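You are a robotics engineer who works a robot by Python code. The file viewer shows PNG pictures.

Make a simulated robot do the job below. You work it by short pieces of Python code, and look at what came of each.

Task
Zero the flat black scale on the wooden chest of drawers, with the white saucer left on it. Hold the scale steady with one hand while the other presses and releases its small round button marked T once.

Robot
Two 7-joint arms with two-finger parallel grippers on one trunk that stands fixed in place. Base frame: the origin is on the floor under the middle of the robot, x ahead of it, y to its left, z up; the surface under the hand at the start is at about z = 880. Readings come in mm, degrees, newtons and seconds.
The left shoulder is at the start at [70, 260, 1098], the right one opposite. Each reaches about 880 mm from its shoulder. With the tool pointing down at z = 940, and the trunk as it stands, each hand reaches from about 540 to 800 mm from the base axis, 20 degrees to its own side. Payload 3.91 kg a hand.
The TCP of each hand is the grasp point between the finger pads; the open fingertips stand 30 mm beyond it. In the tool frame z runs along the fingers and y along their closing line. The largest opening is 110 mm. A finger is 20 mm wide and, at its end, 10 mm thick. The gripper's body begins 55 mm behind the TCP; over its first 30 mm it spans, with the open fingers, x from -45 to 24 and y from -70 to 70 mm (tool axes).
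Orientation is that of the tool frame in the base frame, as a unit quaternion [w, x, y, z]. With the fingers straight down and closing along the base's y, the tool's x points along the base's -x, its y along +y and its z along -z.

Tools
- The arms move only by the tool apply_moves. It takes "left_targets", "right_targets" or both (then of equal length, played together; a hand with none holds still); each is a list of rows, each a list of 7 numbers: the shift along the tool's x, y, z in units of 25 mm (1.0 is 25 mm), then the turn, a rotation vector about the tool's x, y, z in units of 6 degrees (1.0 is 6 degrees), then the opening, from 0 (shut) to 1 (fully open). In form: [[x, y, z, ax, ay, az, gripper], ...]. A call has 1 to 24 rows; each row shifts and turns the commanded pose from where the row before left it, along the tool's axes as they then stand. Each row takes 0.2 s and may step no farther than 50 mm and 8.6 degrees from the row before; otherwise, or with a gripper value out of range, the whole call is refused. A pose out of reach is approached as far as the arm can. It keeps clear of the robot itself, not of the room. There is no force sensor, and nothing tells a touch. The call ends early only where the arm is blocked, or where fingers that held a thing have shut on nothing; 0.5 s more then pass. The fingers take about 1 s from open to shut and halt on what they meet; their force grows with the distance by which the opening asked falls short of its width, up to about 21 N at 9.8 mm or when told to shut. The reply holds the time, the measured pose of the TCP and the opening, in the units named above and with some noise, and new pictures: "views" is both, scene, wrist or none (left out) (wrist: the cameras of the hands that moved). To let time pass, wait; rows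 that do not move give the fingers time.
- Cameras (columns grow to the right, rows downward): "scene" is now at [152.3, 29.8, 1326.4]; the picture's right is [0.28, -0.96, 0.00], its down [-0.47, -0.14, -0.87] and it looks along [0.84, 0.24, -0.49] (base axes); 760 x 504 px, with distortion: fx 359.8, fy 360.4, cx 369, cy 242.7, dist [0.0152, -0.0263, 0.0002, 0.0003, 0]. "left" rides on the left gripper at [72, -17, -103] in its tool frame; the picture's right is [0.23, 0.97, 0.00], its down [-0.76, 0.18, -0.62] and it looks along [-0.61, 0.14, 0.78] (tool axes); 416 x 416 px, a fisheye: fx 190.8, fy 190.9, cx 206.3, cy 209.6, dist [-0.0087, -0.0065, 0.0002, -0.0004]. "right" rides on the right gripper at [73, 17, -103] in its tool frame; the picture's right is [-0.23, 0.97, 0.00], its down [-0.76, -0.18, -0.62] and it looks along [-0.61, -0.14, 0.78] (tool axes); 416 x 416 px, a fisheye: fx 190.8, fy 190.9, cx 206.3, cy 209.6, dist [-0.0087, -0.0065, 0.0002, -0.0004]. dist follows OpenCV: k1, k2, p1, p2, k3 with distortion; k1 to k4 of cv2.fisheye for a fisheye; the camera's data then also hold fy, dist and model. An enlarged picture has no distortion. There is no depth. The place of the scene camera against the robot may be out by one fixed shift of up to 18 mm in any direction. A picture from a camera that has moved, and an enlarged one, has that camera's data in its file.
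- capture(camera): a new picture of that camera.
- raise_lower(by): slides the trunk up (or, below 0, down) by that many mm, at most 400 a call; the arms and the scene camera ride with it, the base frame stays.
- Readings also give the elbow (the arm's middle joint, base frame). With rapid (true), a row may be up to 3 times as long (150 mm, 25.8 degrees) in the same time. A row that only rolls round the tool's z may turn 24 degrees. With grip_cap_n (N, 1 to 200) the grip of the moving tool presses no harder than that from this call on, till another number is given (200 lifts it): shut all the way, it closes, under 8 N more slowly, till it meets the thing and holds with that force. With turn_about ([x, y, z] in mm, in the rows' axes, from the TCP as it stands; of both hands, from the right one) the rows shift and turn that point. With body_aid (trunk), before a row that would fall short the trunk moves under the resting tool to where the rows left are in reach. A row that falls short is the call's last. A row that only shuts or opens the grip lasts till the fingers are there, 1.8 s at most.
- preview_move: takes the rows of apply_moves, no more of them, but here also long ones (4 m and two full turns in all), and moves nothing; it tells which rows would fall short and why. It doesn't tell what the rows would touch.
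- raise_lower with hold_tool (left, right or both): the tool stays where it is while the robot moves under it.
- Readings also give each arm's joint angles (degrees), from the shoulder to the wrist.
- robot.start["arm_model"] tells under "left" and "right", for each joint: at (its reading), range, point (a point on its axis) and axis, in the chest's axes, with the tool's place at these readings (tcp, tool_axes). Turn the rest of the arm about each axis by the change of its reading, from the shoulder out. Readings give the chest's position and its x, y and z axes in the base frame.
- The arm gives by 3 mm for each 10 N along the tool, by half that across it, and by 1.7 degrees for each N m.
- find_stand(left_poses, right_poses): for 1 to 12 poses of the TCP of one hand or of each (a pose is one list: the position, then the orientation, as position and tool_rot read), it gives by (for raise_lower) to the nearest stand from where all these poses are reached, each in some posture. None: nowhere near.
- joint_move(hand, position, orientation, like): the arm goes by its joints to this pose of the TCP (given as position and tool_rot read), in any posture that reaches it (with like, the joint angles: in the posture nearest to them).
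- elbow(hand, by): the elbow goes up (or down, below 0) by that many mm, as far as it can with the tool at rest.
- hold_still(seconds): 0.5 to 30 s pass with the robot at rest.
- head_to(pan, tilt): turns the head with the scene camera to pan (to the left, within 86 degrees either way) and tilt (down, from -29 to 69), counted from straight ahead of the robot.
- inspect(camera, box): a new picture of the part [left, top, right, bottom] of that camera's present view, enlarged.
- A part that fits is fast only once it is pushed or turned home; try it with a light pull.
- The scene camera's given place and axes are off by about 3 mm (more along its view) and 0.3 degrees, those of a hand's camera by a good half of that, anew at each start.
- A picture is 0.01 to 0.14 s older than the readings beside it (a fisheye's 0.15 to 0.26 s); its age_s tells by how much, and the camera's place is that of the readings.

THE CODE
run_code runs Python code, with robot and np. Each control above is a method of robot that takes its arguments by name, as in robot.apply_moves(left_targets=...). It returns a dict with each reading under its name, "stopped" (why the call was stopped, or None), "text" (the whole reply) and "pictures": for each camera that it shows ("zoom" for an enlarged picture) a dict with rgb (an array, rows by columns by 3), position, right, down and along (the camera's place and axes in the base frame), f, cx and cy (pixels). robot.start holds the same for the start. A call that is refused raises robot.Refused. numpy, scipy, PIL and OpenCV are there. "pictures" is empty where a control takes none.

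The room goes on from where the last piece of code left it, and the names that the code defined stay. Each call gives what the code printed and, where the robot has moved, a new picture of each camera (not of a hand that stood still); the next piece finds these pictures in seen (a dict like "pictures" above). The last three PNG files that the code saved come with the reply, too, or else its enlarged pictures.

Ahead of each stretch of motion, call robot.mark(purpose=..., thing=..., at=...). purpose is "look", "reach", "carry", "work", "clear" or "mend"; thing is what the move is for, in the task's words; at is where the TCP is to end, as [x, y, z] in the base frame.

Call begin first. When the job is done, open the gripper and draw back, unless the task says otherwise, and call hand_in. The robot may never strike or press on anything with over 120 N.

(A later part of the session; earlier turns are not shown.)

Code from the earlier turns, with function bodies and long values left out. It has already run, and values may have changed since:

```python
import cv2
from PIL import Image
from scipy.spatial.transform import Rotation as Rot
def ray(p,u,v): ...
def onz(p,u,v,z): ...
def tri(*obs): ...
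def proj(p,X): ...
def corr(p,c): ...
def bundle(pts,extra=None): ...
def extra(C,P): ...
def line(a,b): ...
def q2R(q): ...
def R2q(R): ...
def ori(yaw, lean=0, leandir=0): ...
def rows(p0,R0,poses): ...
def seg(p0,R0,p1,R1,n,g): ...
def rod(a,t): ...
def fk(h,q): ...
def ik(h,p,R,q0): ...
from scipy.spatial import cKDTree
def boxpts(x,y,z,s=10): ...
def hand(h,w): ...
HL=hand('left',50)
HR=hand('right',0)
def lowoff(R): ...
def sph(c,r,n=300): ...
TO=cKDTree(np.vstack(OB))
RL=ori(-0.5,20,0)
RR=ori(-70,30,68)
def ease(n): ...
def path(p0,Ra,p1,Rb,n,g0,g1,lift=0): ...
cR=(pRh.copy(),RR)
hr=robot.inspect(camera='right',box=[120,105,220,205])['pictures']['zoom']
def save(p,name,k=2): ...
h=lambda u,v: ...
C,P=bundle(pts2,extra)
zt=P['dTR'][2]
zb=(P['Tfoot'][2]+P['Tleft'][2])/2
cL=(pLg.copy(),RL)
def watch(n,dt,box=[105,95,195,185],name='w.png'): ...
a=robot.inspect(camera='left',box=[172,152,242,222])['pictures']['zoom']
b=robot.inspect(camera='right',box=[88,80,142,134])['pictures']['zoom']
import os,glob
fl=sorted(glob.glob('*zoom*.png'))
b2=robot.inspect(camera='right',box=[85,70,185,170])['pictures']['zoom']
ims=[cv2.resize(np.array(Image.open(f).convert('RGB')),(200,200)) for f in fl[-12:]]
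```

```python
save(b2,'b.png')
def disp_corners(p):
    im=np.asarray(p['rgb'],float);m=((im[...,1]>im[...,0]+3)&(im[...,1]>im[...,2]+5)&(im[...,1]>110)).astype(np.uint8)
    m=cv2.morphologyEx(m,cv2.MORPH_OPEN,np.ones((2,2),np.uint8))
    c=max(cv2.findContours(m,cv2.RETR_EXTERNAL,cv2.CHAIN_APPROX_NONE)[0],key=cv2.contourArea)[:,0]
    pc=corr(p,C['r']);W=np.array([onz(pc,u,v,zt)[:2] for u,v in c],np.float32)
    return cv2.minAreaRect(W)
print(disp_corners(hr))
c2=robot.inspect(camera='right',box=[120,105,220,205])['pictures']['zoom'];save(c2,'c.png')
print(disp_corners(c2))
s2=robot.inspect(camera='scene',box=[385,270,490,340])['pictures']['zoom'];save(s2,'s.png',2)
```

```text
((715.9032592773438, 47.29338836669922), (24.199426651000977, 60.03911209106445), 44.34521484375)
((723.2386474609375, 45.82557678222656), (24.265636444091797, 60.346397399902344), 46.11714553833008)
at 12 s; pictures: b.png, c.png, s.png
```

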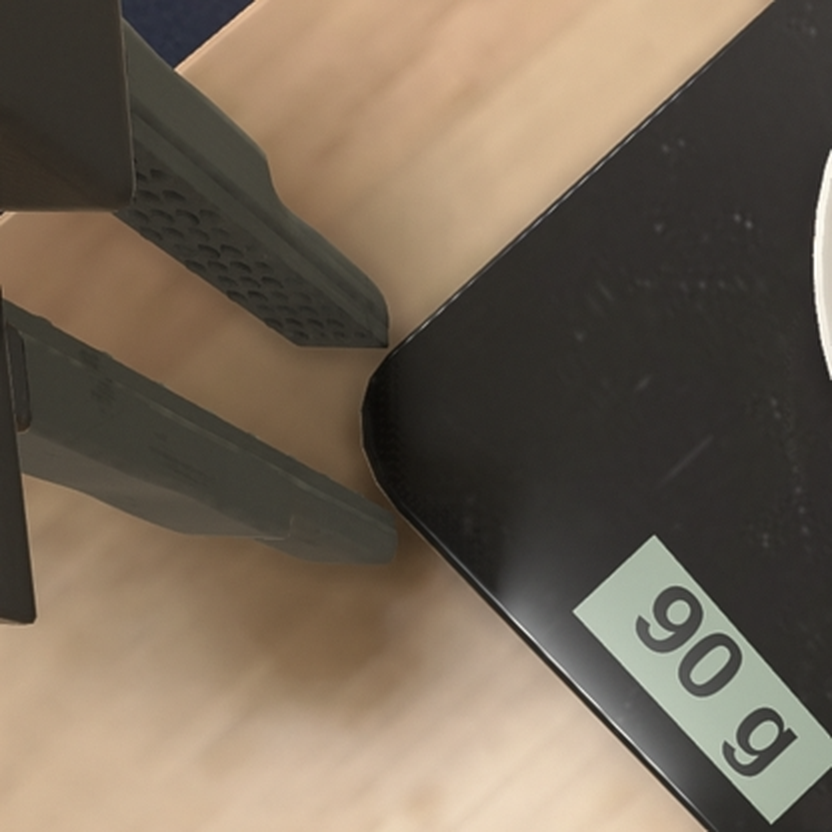

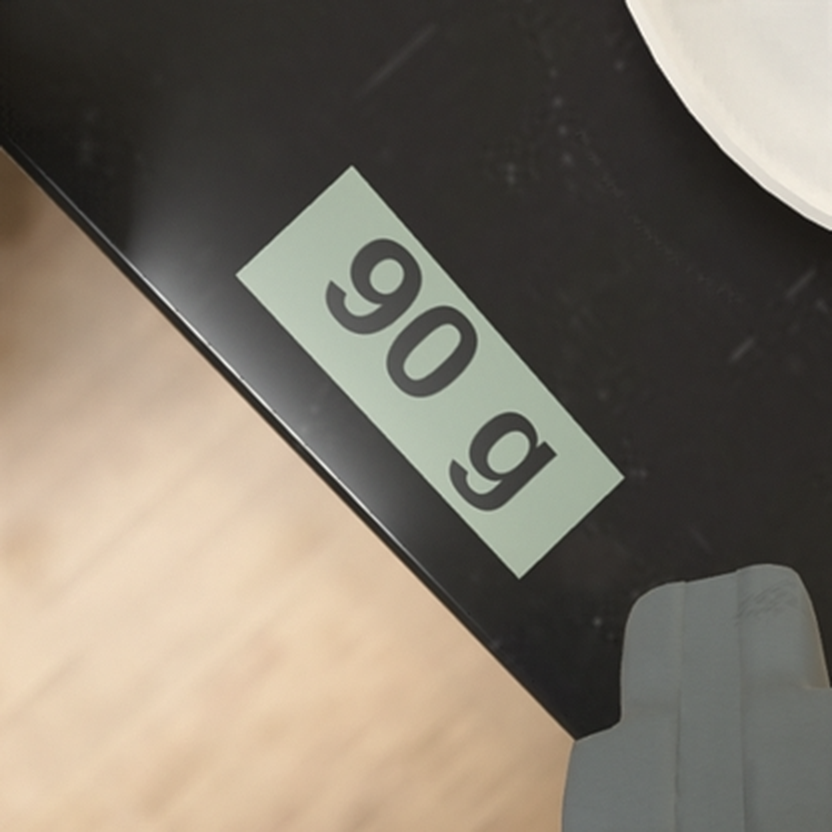

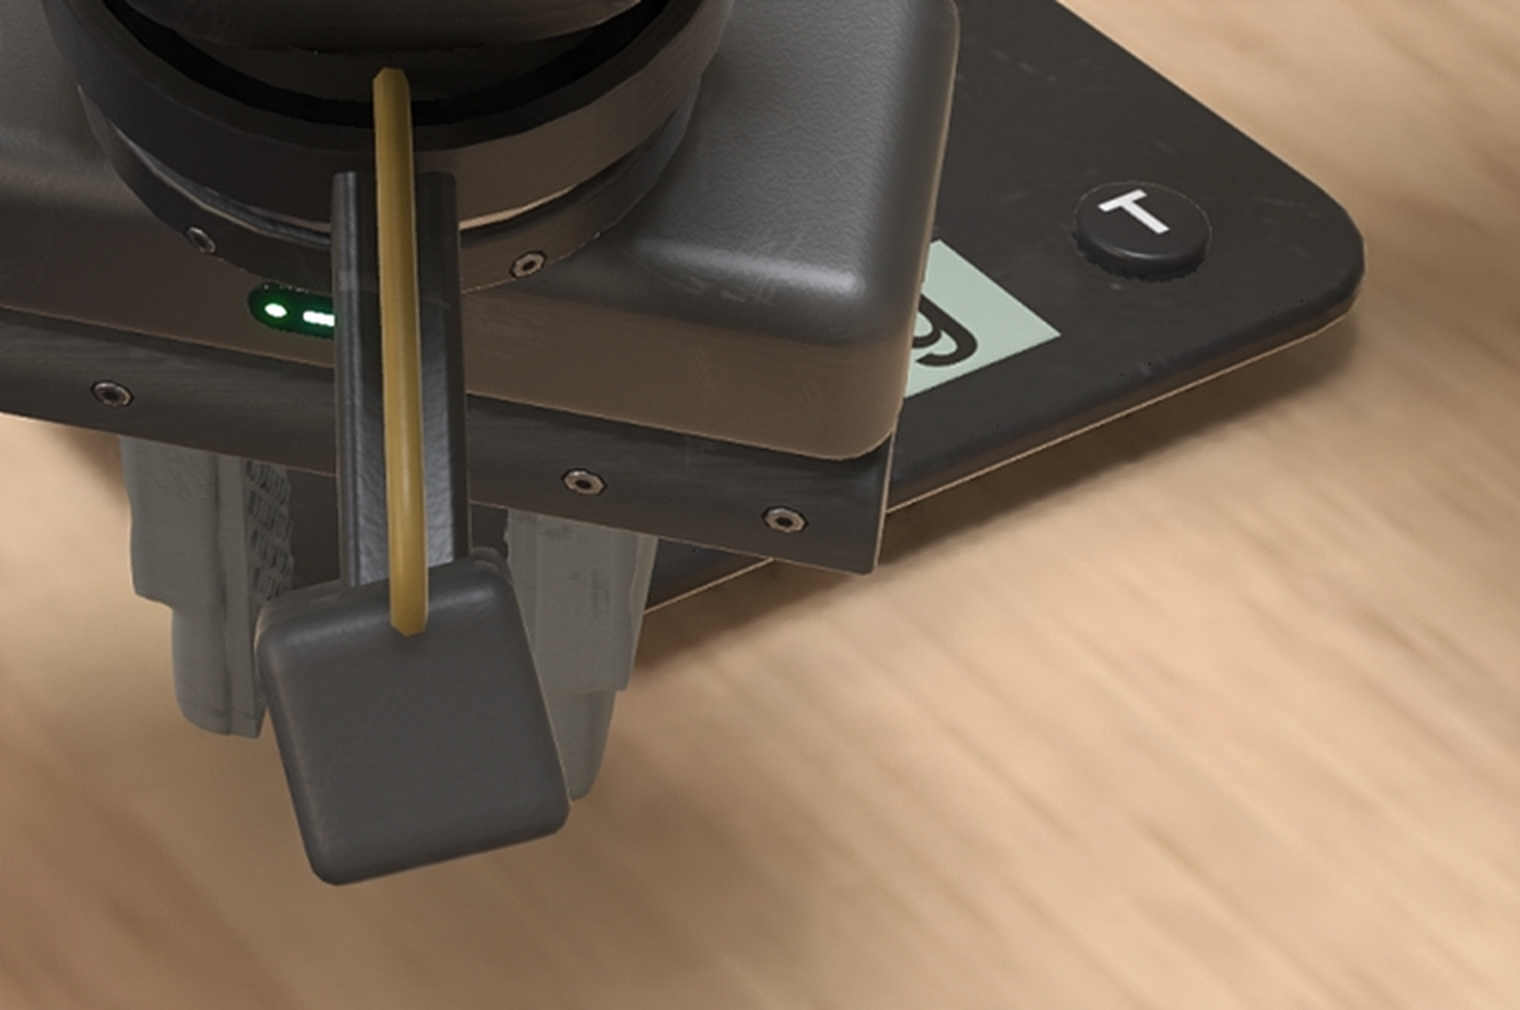

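```python
BOX=[90,85,200,195]
def snap():
    return robot.inspect(camera='right',box=BOX)['pictures']['zoom']
def sheet(ps,name='w.png'):
    ims=[np.asarray(p['rgb'],np.uint8) for p in ps]
    while len(ims)%3: ims.append(ims[0]*0)
    Image.fromarray(np.vstack([np.hstack(ims[i:i+3]) for i in range(0,len(ims),3)])).save(name)
def shift(p0,p1,x0,y0,x1,y1):
    A=cv2.cvtColor(np.asarray(p0['rgb'],np.uint8),cv2.COLOR_RGB2GRAY).astype(np.float32);B=cv2.cvtColor(np.asarray(p1['rgb'],np.uint8),cv2.COLOR_RGB2GRAY).astype(np.float32)
    M=np.array([[1,0,x0],[0,1,y0]],np.float32)
    _,M=cv2.findTransformECC(A[y0:y1,x0:x1],B,M,cv2.MOTION_TRANSLATION,(3,100,1e-6),None,3)
    return np.round(M[:,2]-[x0,y0],2).tolist()
ps=[snap()]
p1=cL[0]+[1.5,0,0]
robot.mark(purpose='work',thing='hold the flat black scale steady by its corner',at=[float(v) for v in p1])
r=robot.apply_moves(left_targets=rows(*cL,seg(*cL,p1,RL,3,0.25)));cL=(p1,RL)
print(r['time_s'],r['left_position'],r['left_tool_rot'],r['left_width'],r['stopped']);ps.append(snap())
for i in range(2):
    r=robot.hold_still(seconds=0.5);print(r['time_s'],r['left_position'],r['left_tool_rot'],r['left_width']);ps.append(snap())
sheet(ps)
b=robot.inspect(camera='right',box=[88,80,142,134])['pictures']['zoom'];save(b,'b.png')
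for p in ps: print(disp_corners(p))
```

```text
12.2 [641.1, 92.2, 919.9] [0.174, 0.006, 0.985, 0.002] 28.1 None
12.7 [641.1, 92.2, 919.9] [0.174, 0.006, 0.985, 0.002] 28.1
13.2 [641.1, 92.2, 919.9] [0.174, 0.006, 0.985, 0.002] 28.1
((723.3278198242188, 45.708805084228516), (24.263595581054688, 60.34843826293945), 46.11943817138672)
((723.2286987304688, 45.64194107055664), (24.278512954711914, 60.374107360839844), 46.061553955078125)
((724.3858642578125, 45.82667541503906), (24.28999900817871, 60.40459060668945), 46.10844039916992)
((724.382080078125, 45.7916259765625), (24.278827667236328, 60.37812805175781), 46.107276916503906)
at 13 s; pictures: scene, w.png, b.png
```

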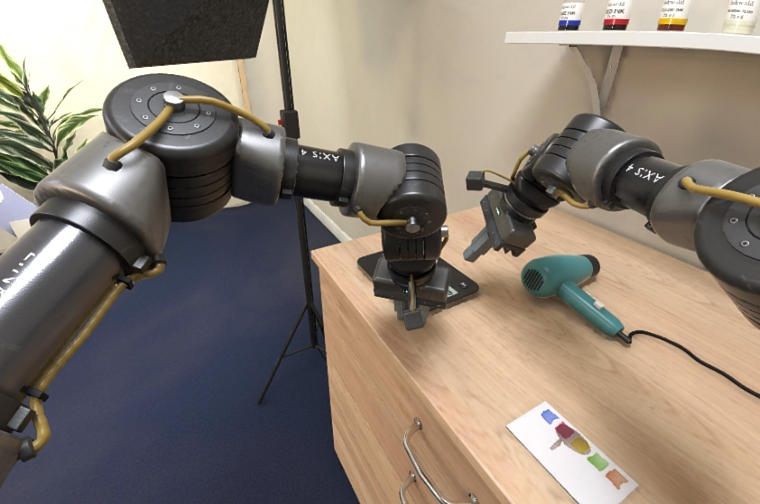

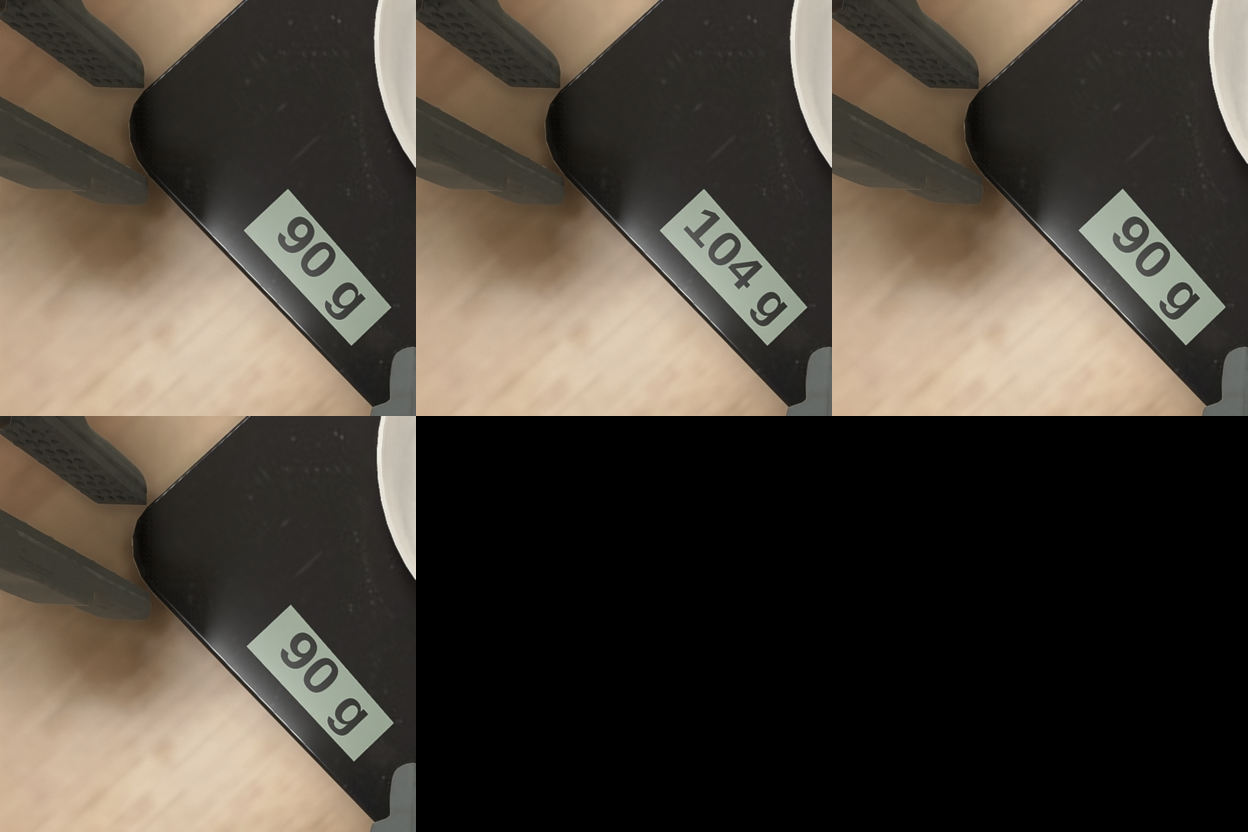

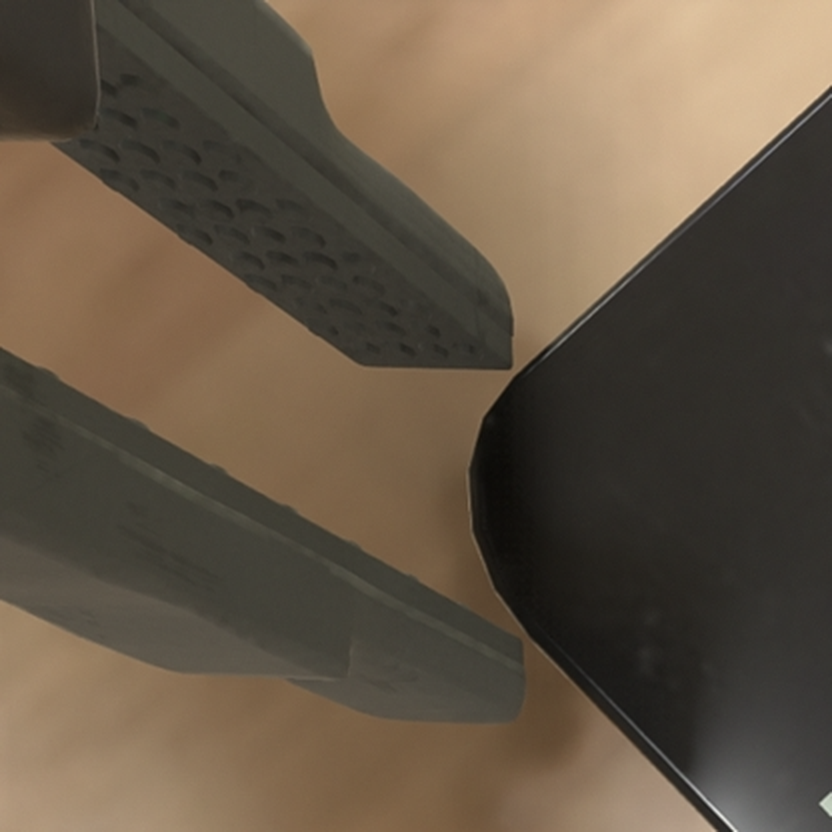

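```python
for p in ps[1:]:
    print('far',shift(ps[0],p,90,40,146,86),'near',shift(ps[0],p,90,160,142,210),'near2',shift(ps[0],p,120,182,156,210),'scale apex',shift(ps[0],p,120,105,150,160),'disp',shift(ps[0],p,238,222,262,245),shift(ps[0],p,372,295,400,325),'table',shift(ps[0],p,20,300,200,410),p['age_s'])
def crop(p,x0,y0,x1,y1,k=10): return cv2.resize(np.asarray(p['rgb'],np.uint8)[y0:y1,x0:x1],None,fx=k,fy=k,interpolation=cv2.INTER_CUBIC)
im=np.vstack([np.hstack([crop(p,128,72,162,106) for p in ps]),np.hstack([crop(p,132,160,166,194) for p in ps])])
Image.fromarray(np.clip(im*1.8,0,255).astype(np.uint8)).save('gap.png')
```

```text
far [0.02, -0.0] near [-0.05, 0.07] near2 [-0.11, 0.28] scale apex [0.02, 0.02] disp [0.06, 0.0] [-0.04, -0.01] table [0.02, -0.02] 0.221
far [2.51, 0.85] near [2.42, -0.93] near2 [2.5, -0.57] scale apex [3.28, 0.23] disp [2.9, -0.15] [2.43, -0.28] table [0.19, -0.11] 0.197
far [2.51, 0.81] near [2.25, -1.01] near2 [2.55, -0.64] scale apex [3.31, 0.18] disp [2.91, -0.12] [2.46, -0.29] table [0.18, -0.08] 0.207
at 13 s; pictures: gap.png
```

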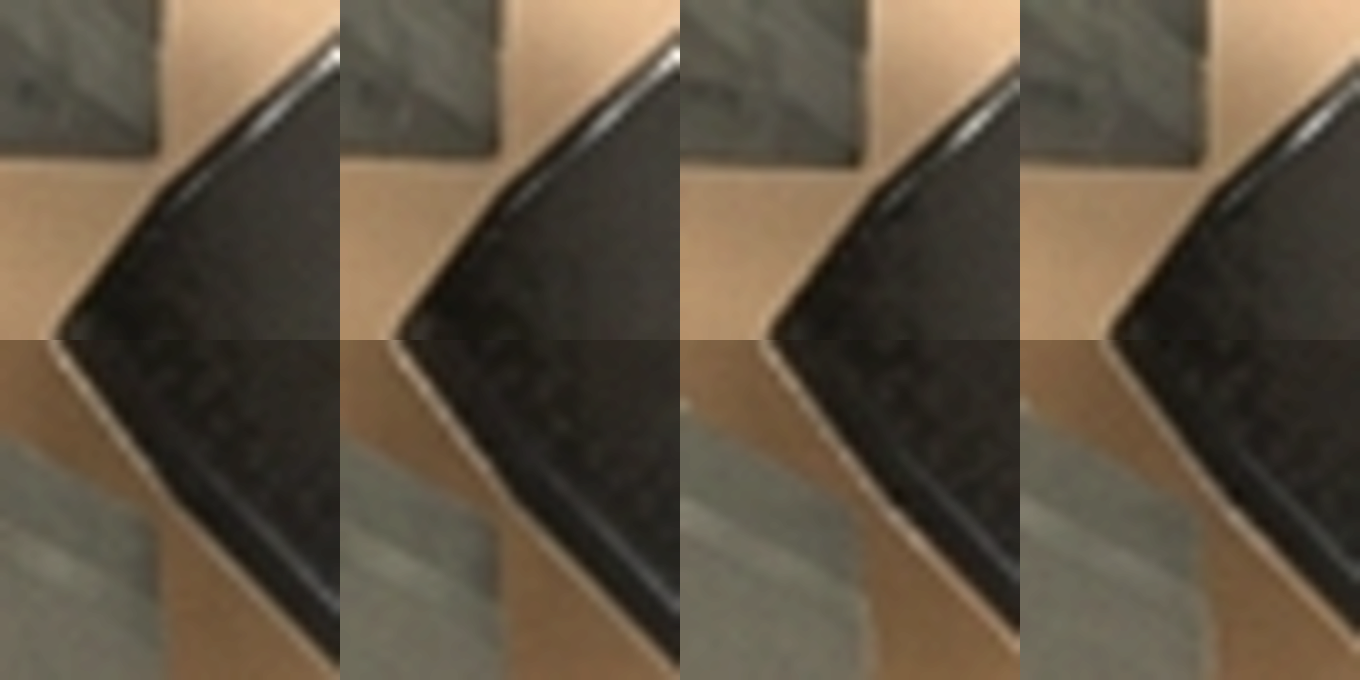

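```python
ps=[snap()]
r=robot.apply_moves(left_targets=[[0,0,0,0,0,0,0.2]],grip_cap_n=2)
print(r['time_s'],r['left_position'],r['left_tool_rot'],r['left_width'],r['stopped']);ps.append(snap())
r=robot.hold_still(seconds=0.6);print(r['time_s'],r['left_position'],r['left_tool_rot'],r['left_width']);ps.append(snap())
sheet(ps)
for p in ps[1:]:
    print('far',shift(ps[0],p,90,40,146,86),'near',shift(ps[0],p,90,160,142,210),'scale apex',shift(ps[0],p,120,105,150,160),'table',shift(ps[0],p,20,300,200,410))
```

```text
13.6 [641.1, 92.2, 919.9] [0.174, 0.006, 0.985, 0.002] 28.1 None
14.2 [641.1, 92.2, 919.9] [0.174, 0.006, 0.985, 0.002] 28.1
far [-0.14, -0.04] near [-0.23, 0.11] scale apex [0.01, 0.07] table [-0.04, 0.05]
far [-0.13, -0.07] near [-0.21, 0.11] scale apex [0.01, 0.02] table [-0.04, 0.03]
at 14 s; pictures: scene, w.png
```

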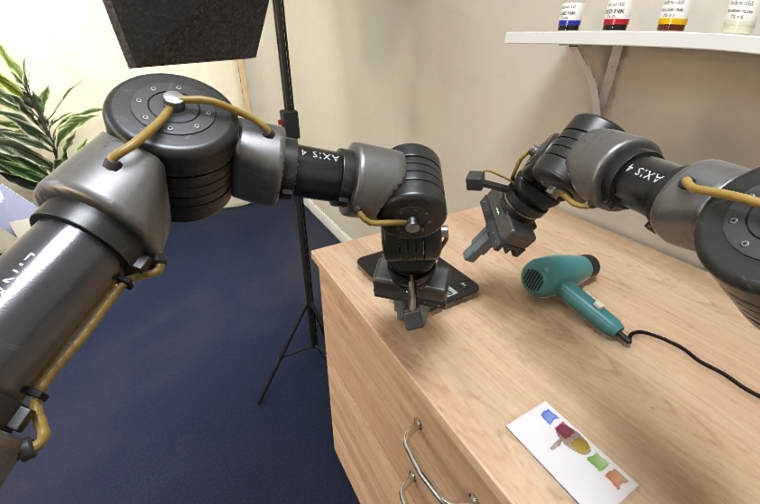

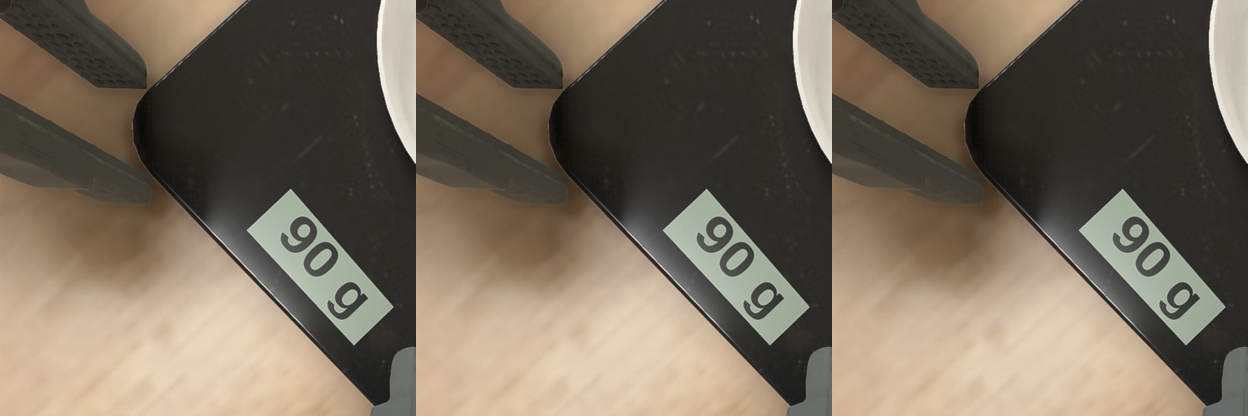

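```python
p1=cL[0]+[7,0,0]
robot.mark(purpose='mend',thing='hold on the corner of the flat black scale',at=[float(v) for v in p1])
r=robot.apply_moves(left_targets=[[0,0,0,0,0,0,0.44]]+rows(*cL,seg(*cL,p1,RL,2,0.44)),grip_cap_n=8);cL=(p1,RL)
print(r['time_s'],r['left_position'],r['left_width'],r['stopped']);ps=[snap()]
r=robot.apply_moves(left_targets=[[0,0,0,0,0,0,0.3]],grip_cap_n=2.5)
print(r['time_s'],r['left_position'],r['left_width'],r['stopped']);ps.append(snap())
w0=r['left_width']
for i in range(4):
    r=robot.hold_still(seconds=0.5);print(r['time_s'],r['left_position'],r['left_width']);ps.append(snap())
    if abs(r['left_width']-w0)<0.15 or r['left_width']<40: break
    w0=r['left_width']
sheet(ps)
for p in ps: print(disp_corners(p))
```

```text
15.4 [649.1, 91.6, 919.3] 48.0 None
15.9 [647.6, 92.0, 918.5] 45.0 None
16.4 [647.6, 92.0, 918.5] 45.0
((724.787109375, 45.69248962402344), (24.276695251464844, 60.400386810302734), 46.089080810546875)
((724.6680908203125, 45.844295501708984), (24.333181381225586, 60.43477249145508), 46.09904861450195)
((724.8226318359375, 45.89338684082031), (24.317018508911133, 60.396446228027344), 46.08344650268555)
at 16 s; pictures: scene, left, w.png
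```

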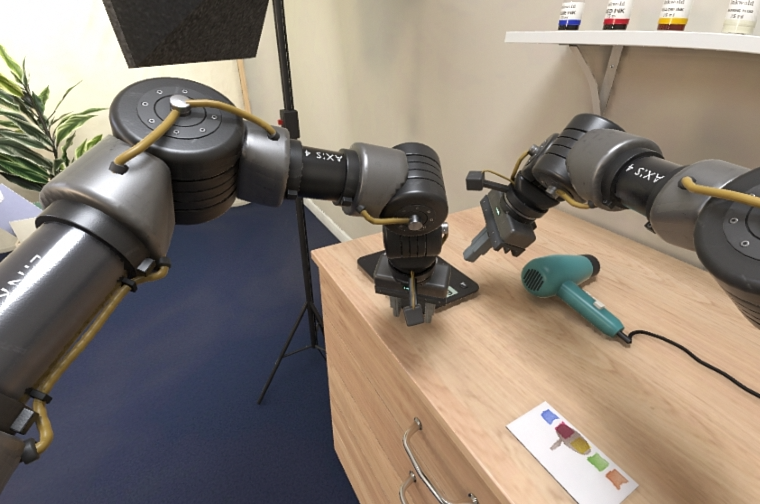

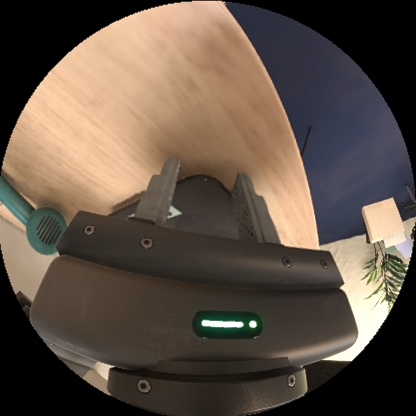

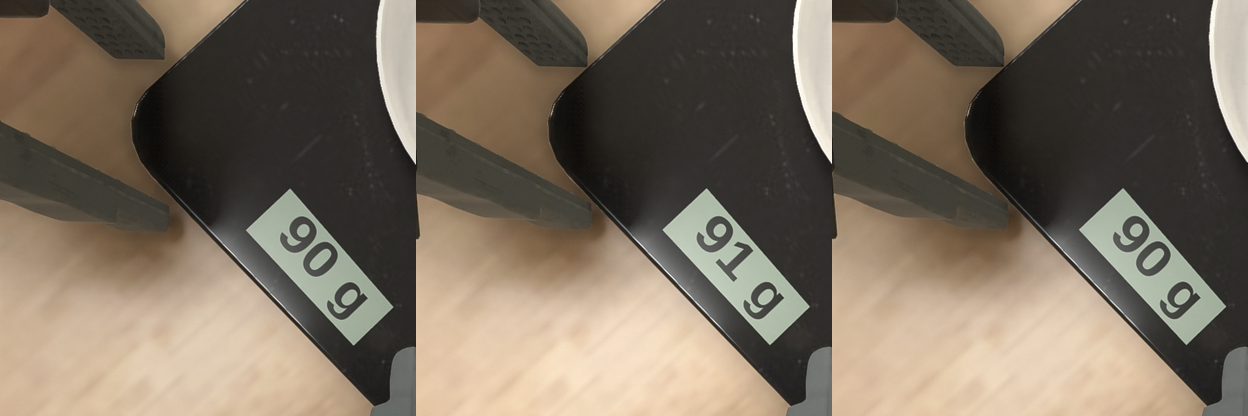

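```python
b=robot.inspect(camera='right',box=[88,80,142,134])['pictures']['zoom'];save(b,'b.png')
a=robot.inspect(camera='left',box=[162,147,252,237])['pictures']['zoom'];save(a,'a.png')
s3=robot.inspect(camera='scene',box=[420,240,510,306])['pictures']['zoom'];save(s3,'s.png',1)
for p in ps[1:]: print('scale apex',shift(ps[0],p,120,105,150,160),'table',shift(ps[0],p,20,320,200,410))
print(shift(ps[1],ps[2],120,20,176,70),shift(ps[1],ps[2],120,180,180,232))
(c0,_,a0)=disp_corners(hr);(c1,_,a1)=disp_corners(ps[-1])
Bn=np.array([*c1,0])+Rot.from_euler('z',a1-a0,degrees=True).apply(np.array([753.6,8.6,0])-[*c0,0])+[0,0,zb]
print(Bn,proj(corr(s3,C['s']),Bn),r['right_position'])
```

```text
scale apex [0.77, 0.01] table [0.47, -0.3]
scale apex [1.33, -0.4] table [0.88, -0.42]
[0.43, -0.17] [0.39, -0.29]
[763.7   8.4 902.6] [371.9 341.9] [749.0, -3.2, 992.8]
at 16 s; pictures: b.png, a.png, s.png
```

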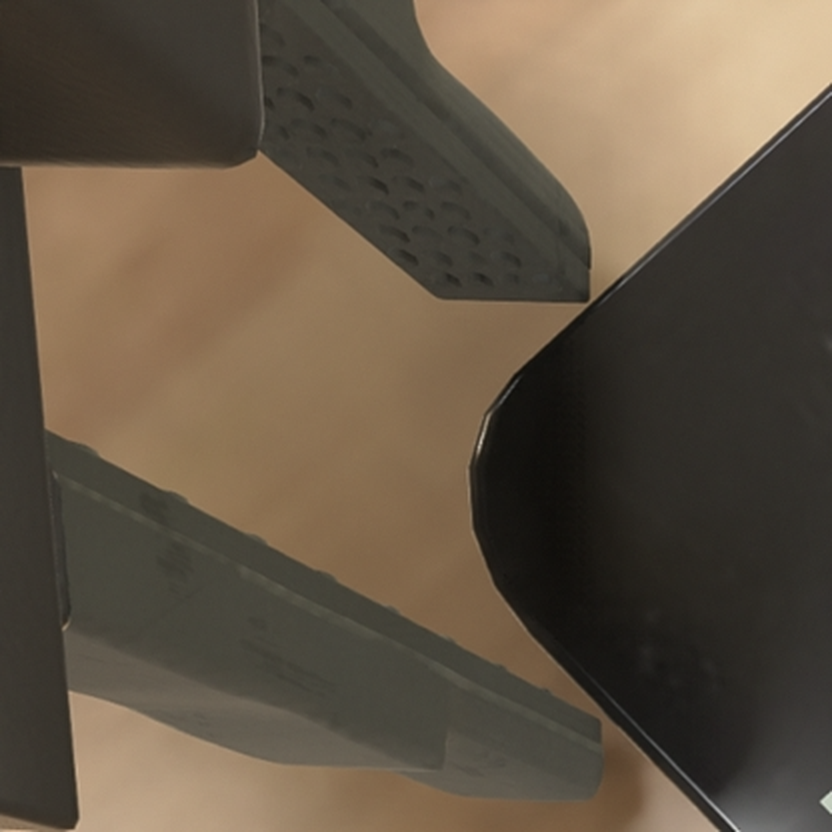

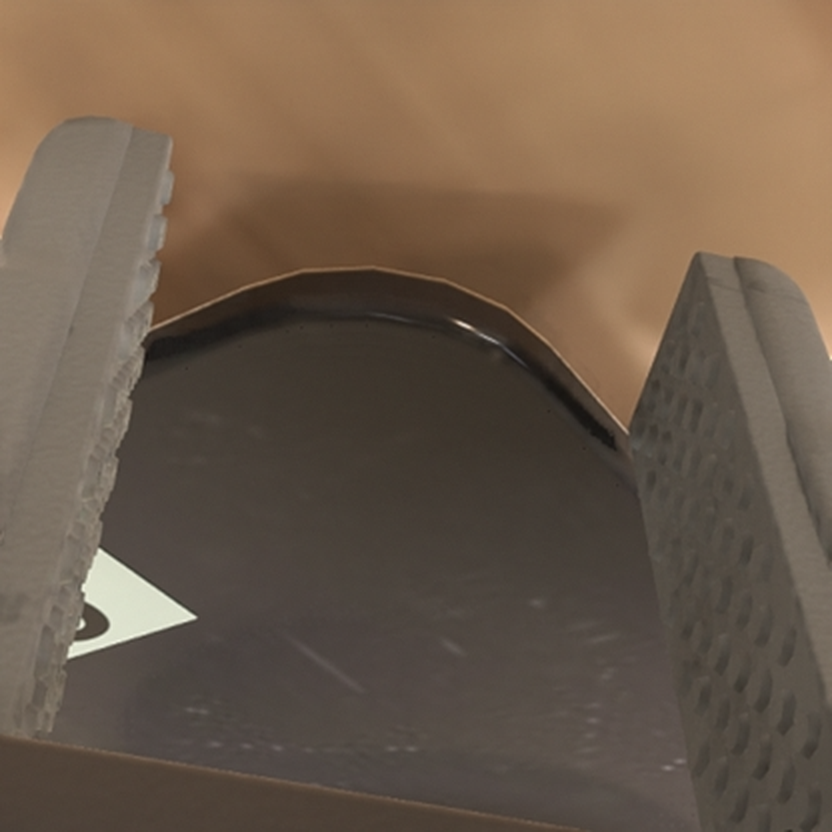

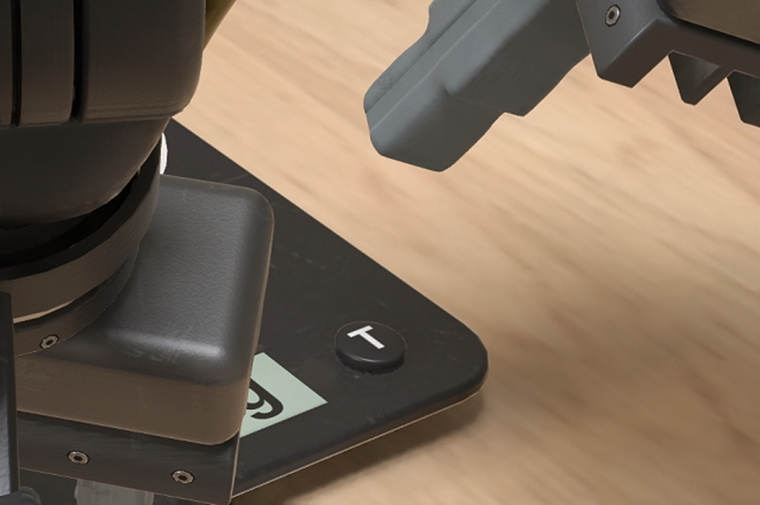

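```python
Bt=np.array([763.0,7.5,902.6])
for R2 in (RR,ori(-70,31,62)):
    pc=Bt-lowoff(R2)
    print(pc,ik('right',pc-[0,0,7],R2,np.array(r['right_joint angles'])),cKDTree(RL.apply(HL)+cL[0]).query(R2.apply(HR)+pc)[0].min(),TO.query(R2.apply(HR)+pc)[0].min())
    print(robot.preview_move(right_targets=rows(*cR,path(*cR,pc+[0,0,4],R2,6,0,0)+[(pc-[0,0,8],R2,0)]))['text'])
```

```text
[762.5   4.5 935.6] (array([ 100.5,   -9.8, -139.8,   26. ,  -23.6,   55.5, -120.3]), np.float64(0.0005577545341219884)) 43.5067639822067 37.61432975508242
every row is in reach
[760.7   4.7 935.6] (array([ 103.2,   -6.7, -135.5,   35.7,  -25.8,   45.7, -122.1]), np.float64(0.00021815597951466368)) 36.68752504536701 37.618946113448416
every row is in reach
at 16 s; pictures: scene
```

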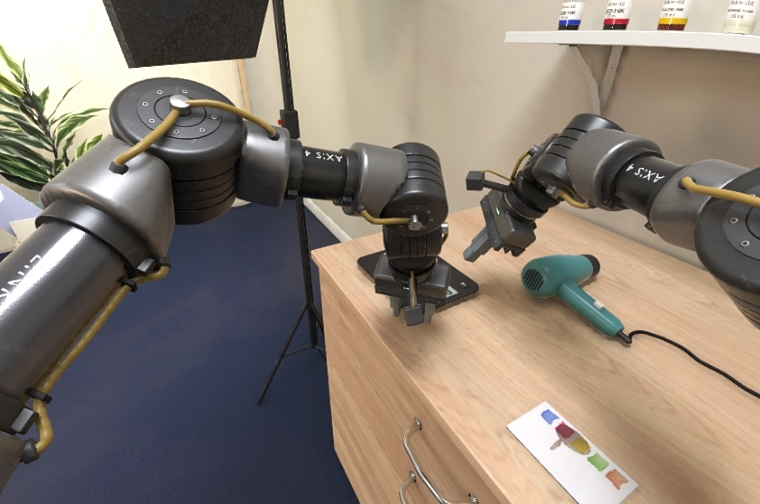

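```python
R2=ori(-70,31,63);pc=Bt-lowoff(R2);p1=pc+[0,0,4]
robot.mark(purpose='reach',thing='small round button marked T',at=[float(v) for v in p1])
r=robot.apply_moves(right_targets=rows(*cR,path(*cR,p1,R2,6,0,0)));cR=(p1,R2)
print(r['text'])
s4=robot.inspect(camera='scene',box=[420,250,510,310])['pictures']['zoom'];save(s4,'s.png',2)
b=robot.inspect(camera='right',box=[60,80,240,240])['pictures']['zoom'];save(b,'b.png')
Rm=q2R(r['right_tool_rot']);pm=np.array(r['right_position']);print(pm+Rm.apply([-10,-10,30]),disp_corners(b))
```

```text
time_s: 18.2
left_position: [648.3, 91.2, 918.5]
left_tool_rot: [0.174, 0.006, 0.985, 0.001]
left_width: 41.8
left_joint angles: [112.3, 7.0, -117.3, 81.0, -63.6, 6.3, 164.2]
left_elbow: [426.0, 279.2, 1227.8]
right_position: [760.9, 4.8, 939.3]
right_tool_rot: [-0.041, 0.552, 0.79, 0.265]
right_width: 0.0
right_joint angles: [103.5, -7.4, -136.2, 33.3, -25.5, 48.9, -121.7]
right_elbow: [436.9, -189.2, 1165.0]
right joints allow a turn about the tool's z of: [310.0, -60.0]
trunk travel left (down, up): [-608.0, 332.0]
chest position: [0.7, -1.4, 1097.8]
chest axes: [[1.0, 0.0, 0.0001], [0.0, 1.0, 0.0001], [-0.0001, -0.0001, 1.0]]
head pan, tilt: [16.2, 29.4]
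[762.7   7.7 906.3] ((725.4081420898438, 47.464420318603516), (24.389331817626953, 60.313697814941406), 46.04539489746094)
at 18 s; pictures: scene, right, s.png, b.png
```

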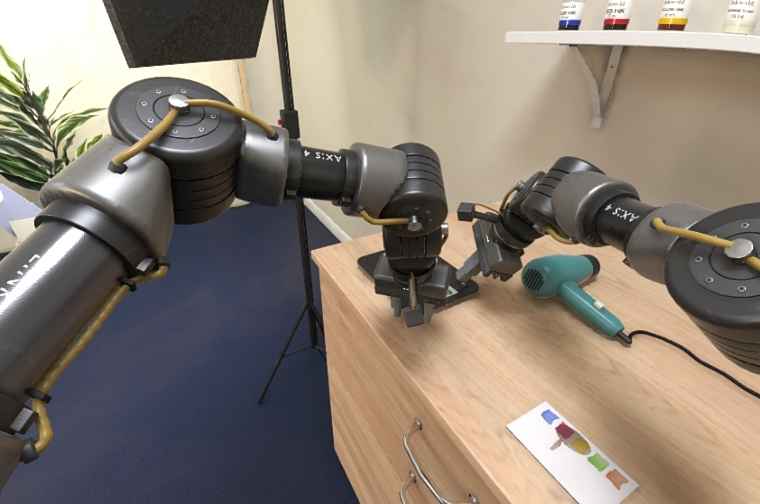

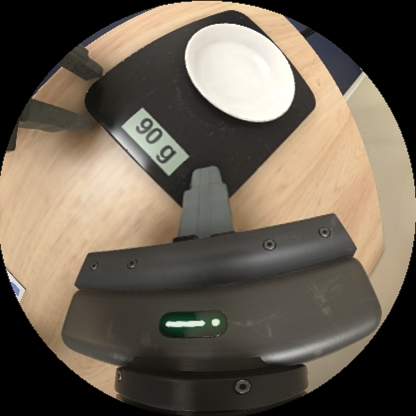

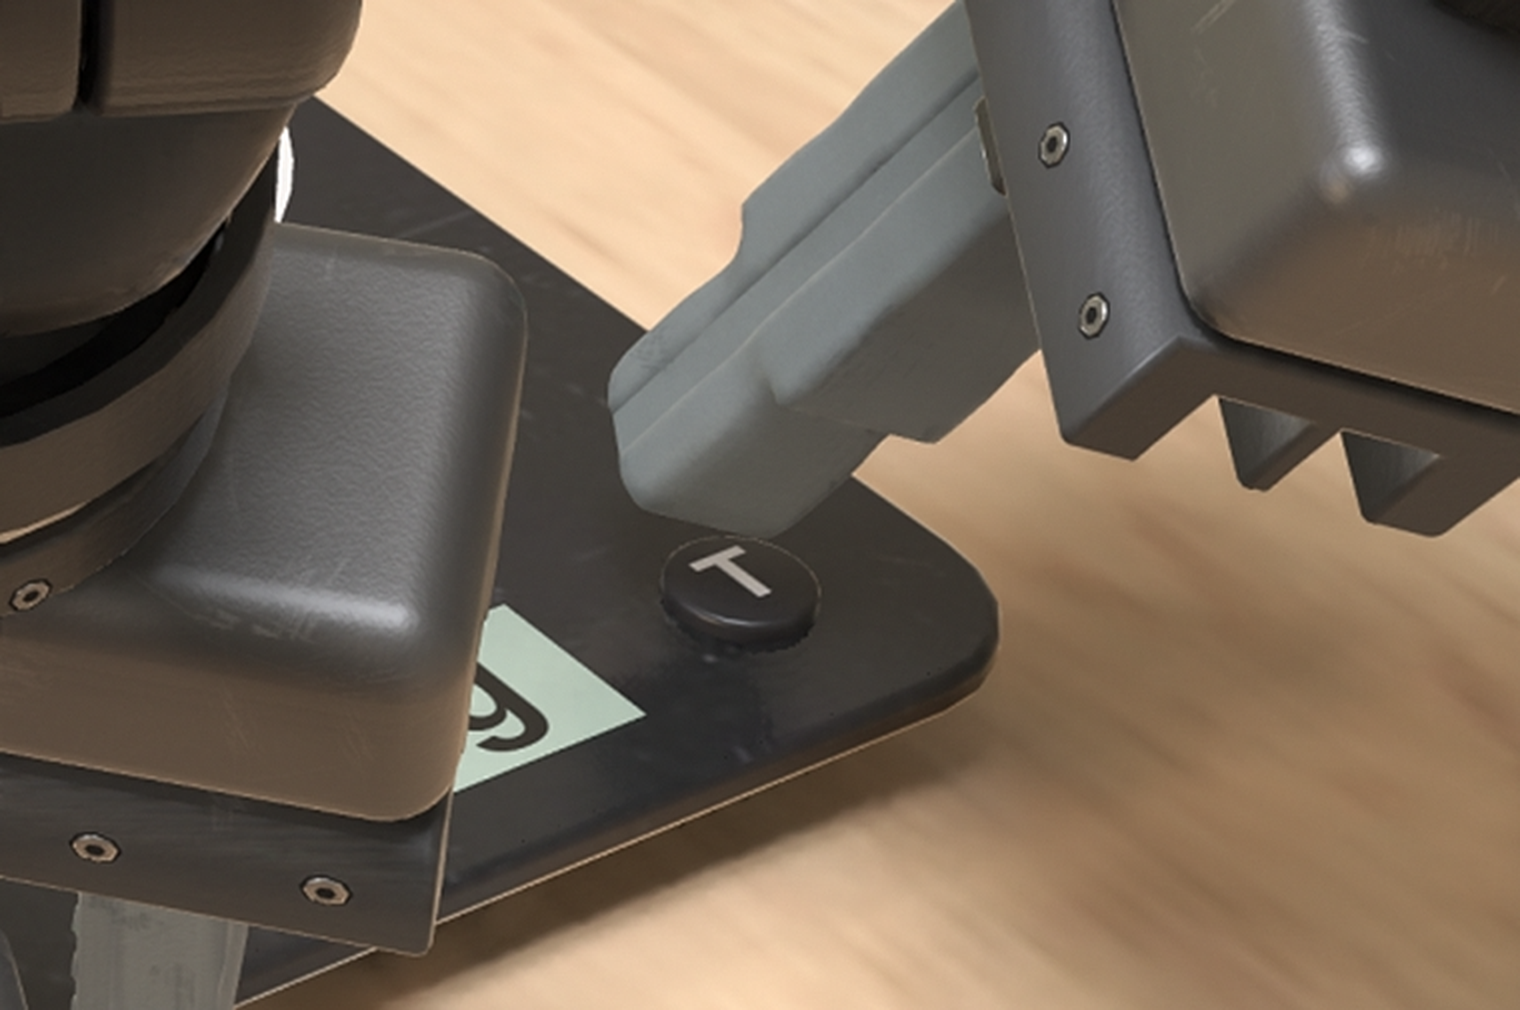

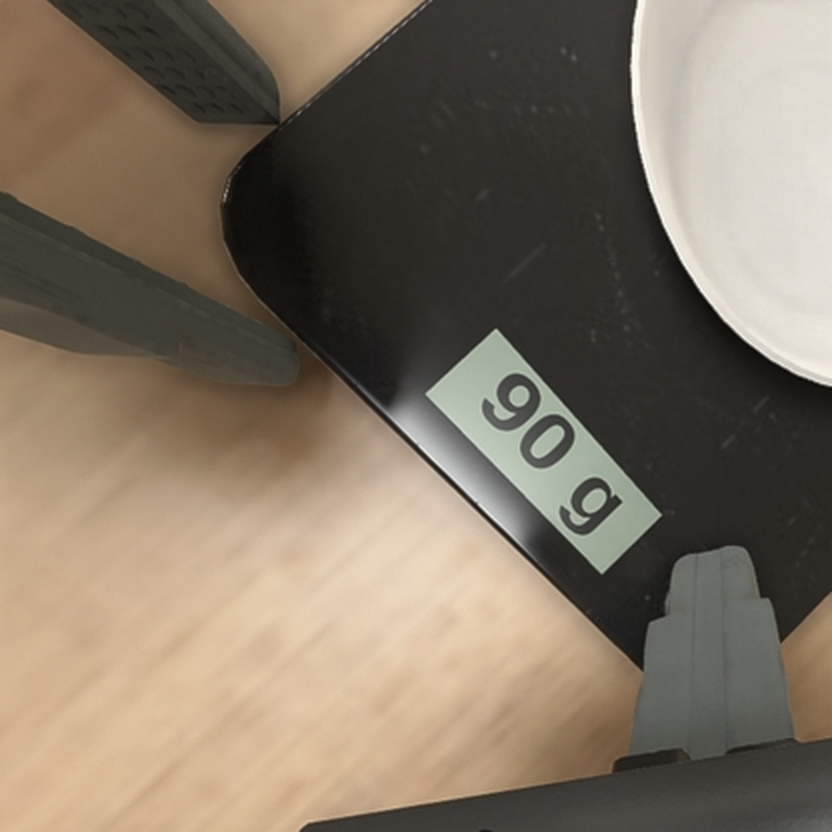

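```python
p0=cR[0].copy();p1=p0+[0.5,1.8,-9.0]
robot.mark(purpose='work',thing='press the small round button marked T',at=[float(v) for v in p1])
r=robot.apply_moves(right_targets=rows(*cR,[(p0+[0.5,1.8,-3.5],R2,0),(p0+[0.5,1.8,-6.5],R2,0),(p1,R2,0)]));cR=(p1,R2)
print(r['time_s'],r['right_position'],r['left_position'],r['left_width'],r['stopped'])
s5=robot.inspect(camera='scene',box=[420,250,510,310])['pictures']['zoom'];save(s5,'s.png',2)
b=robot.inspect(camera='right',box=[50,60,240,240])['pictures']['zoom'];save(b,'b.png')
```

```text
19.2 [761.5, 5.9, 931.4] [648.2, 91.2, 918.5] 41.8 None
at 19 s; pictures: scene, right, s.png, b.png
```

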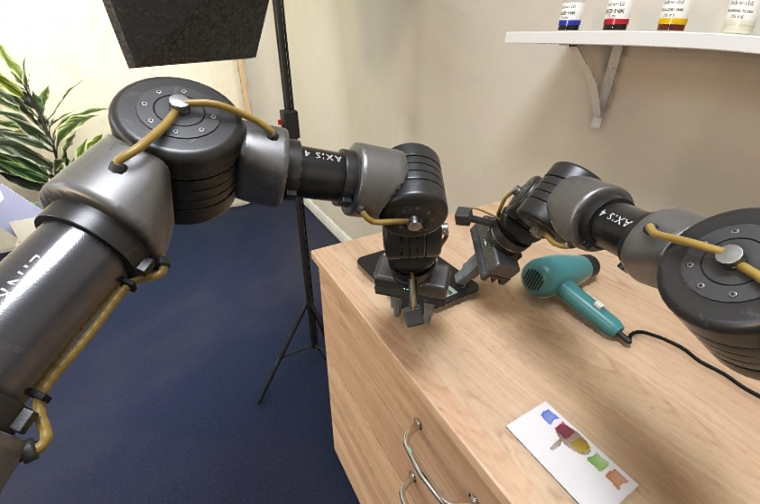

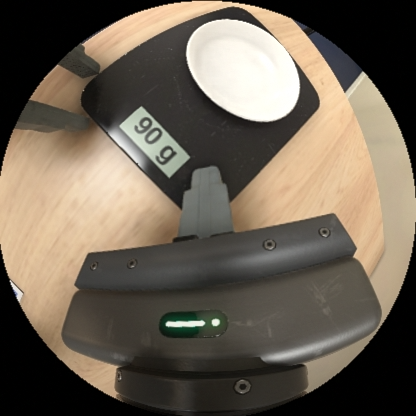

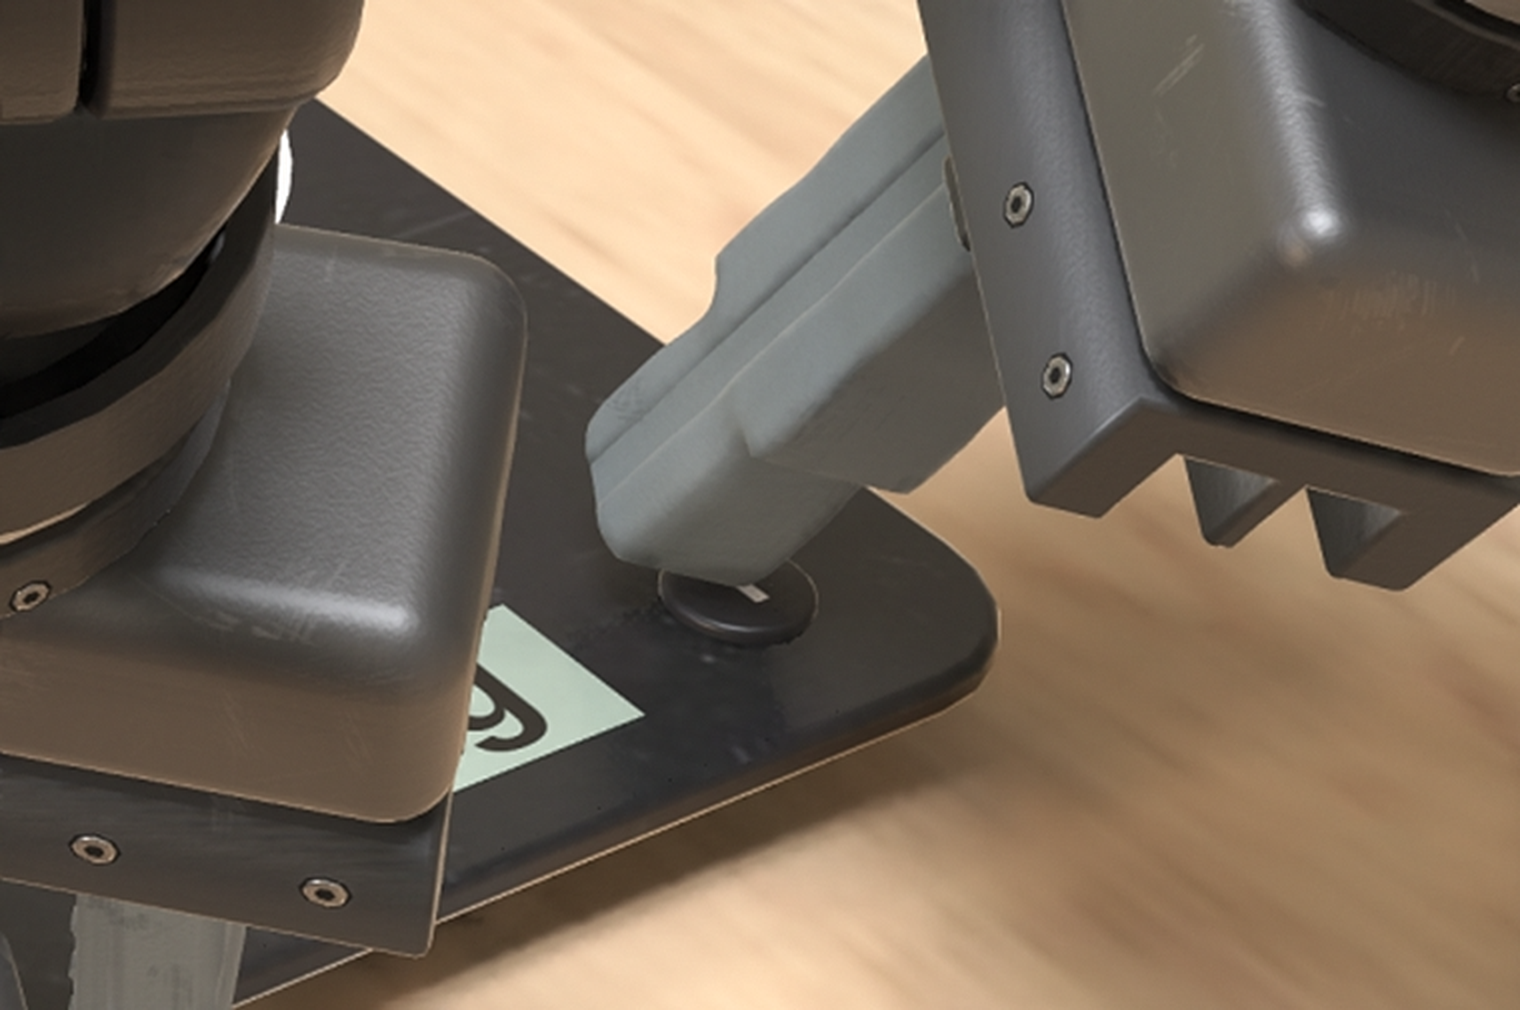

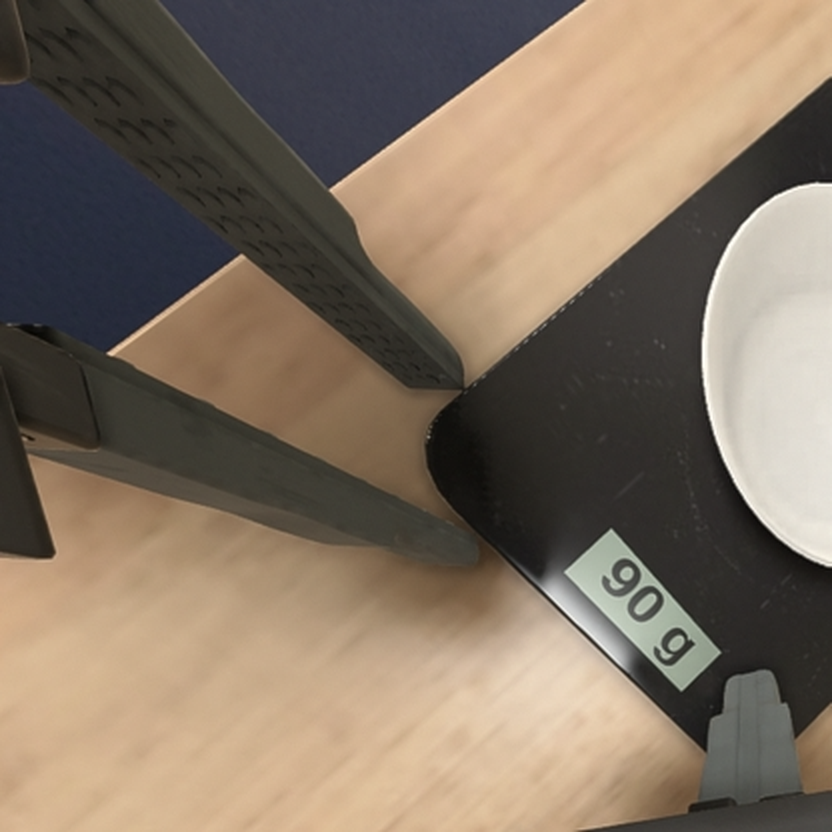

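```python
s6=robot.inspect(camera='scene',box=[420,250,510,310])['pictures']['zoom']
def cmp(L):
    im=np.hstack([crop(p,315,245,425,340,4) for p in L]).astype(float)
    Image.fromarray((255*(im/255)**0.6).astype(np.uint8)).save('cmp.png')
    for p in L[1:]: print('T foot',shift(L[0],p,372,293,390,304),'plate',shift(L[0],p,300,340,335,375),'finger',)
cmp([s4,s5,s6])
b=robot.inspect(camera='right',box=[65,80,215,215])['pictures']['zoom'];save(b,'b.png',1)
```

```text
T foot [-1.07, 2.91] plate [-0.76, 0.1] finger
T foot [-1.06, 2.9] plate [-0.78, 0.12] finger
at 19 s; pictures: cmp.png, b.png
```

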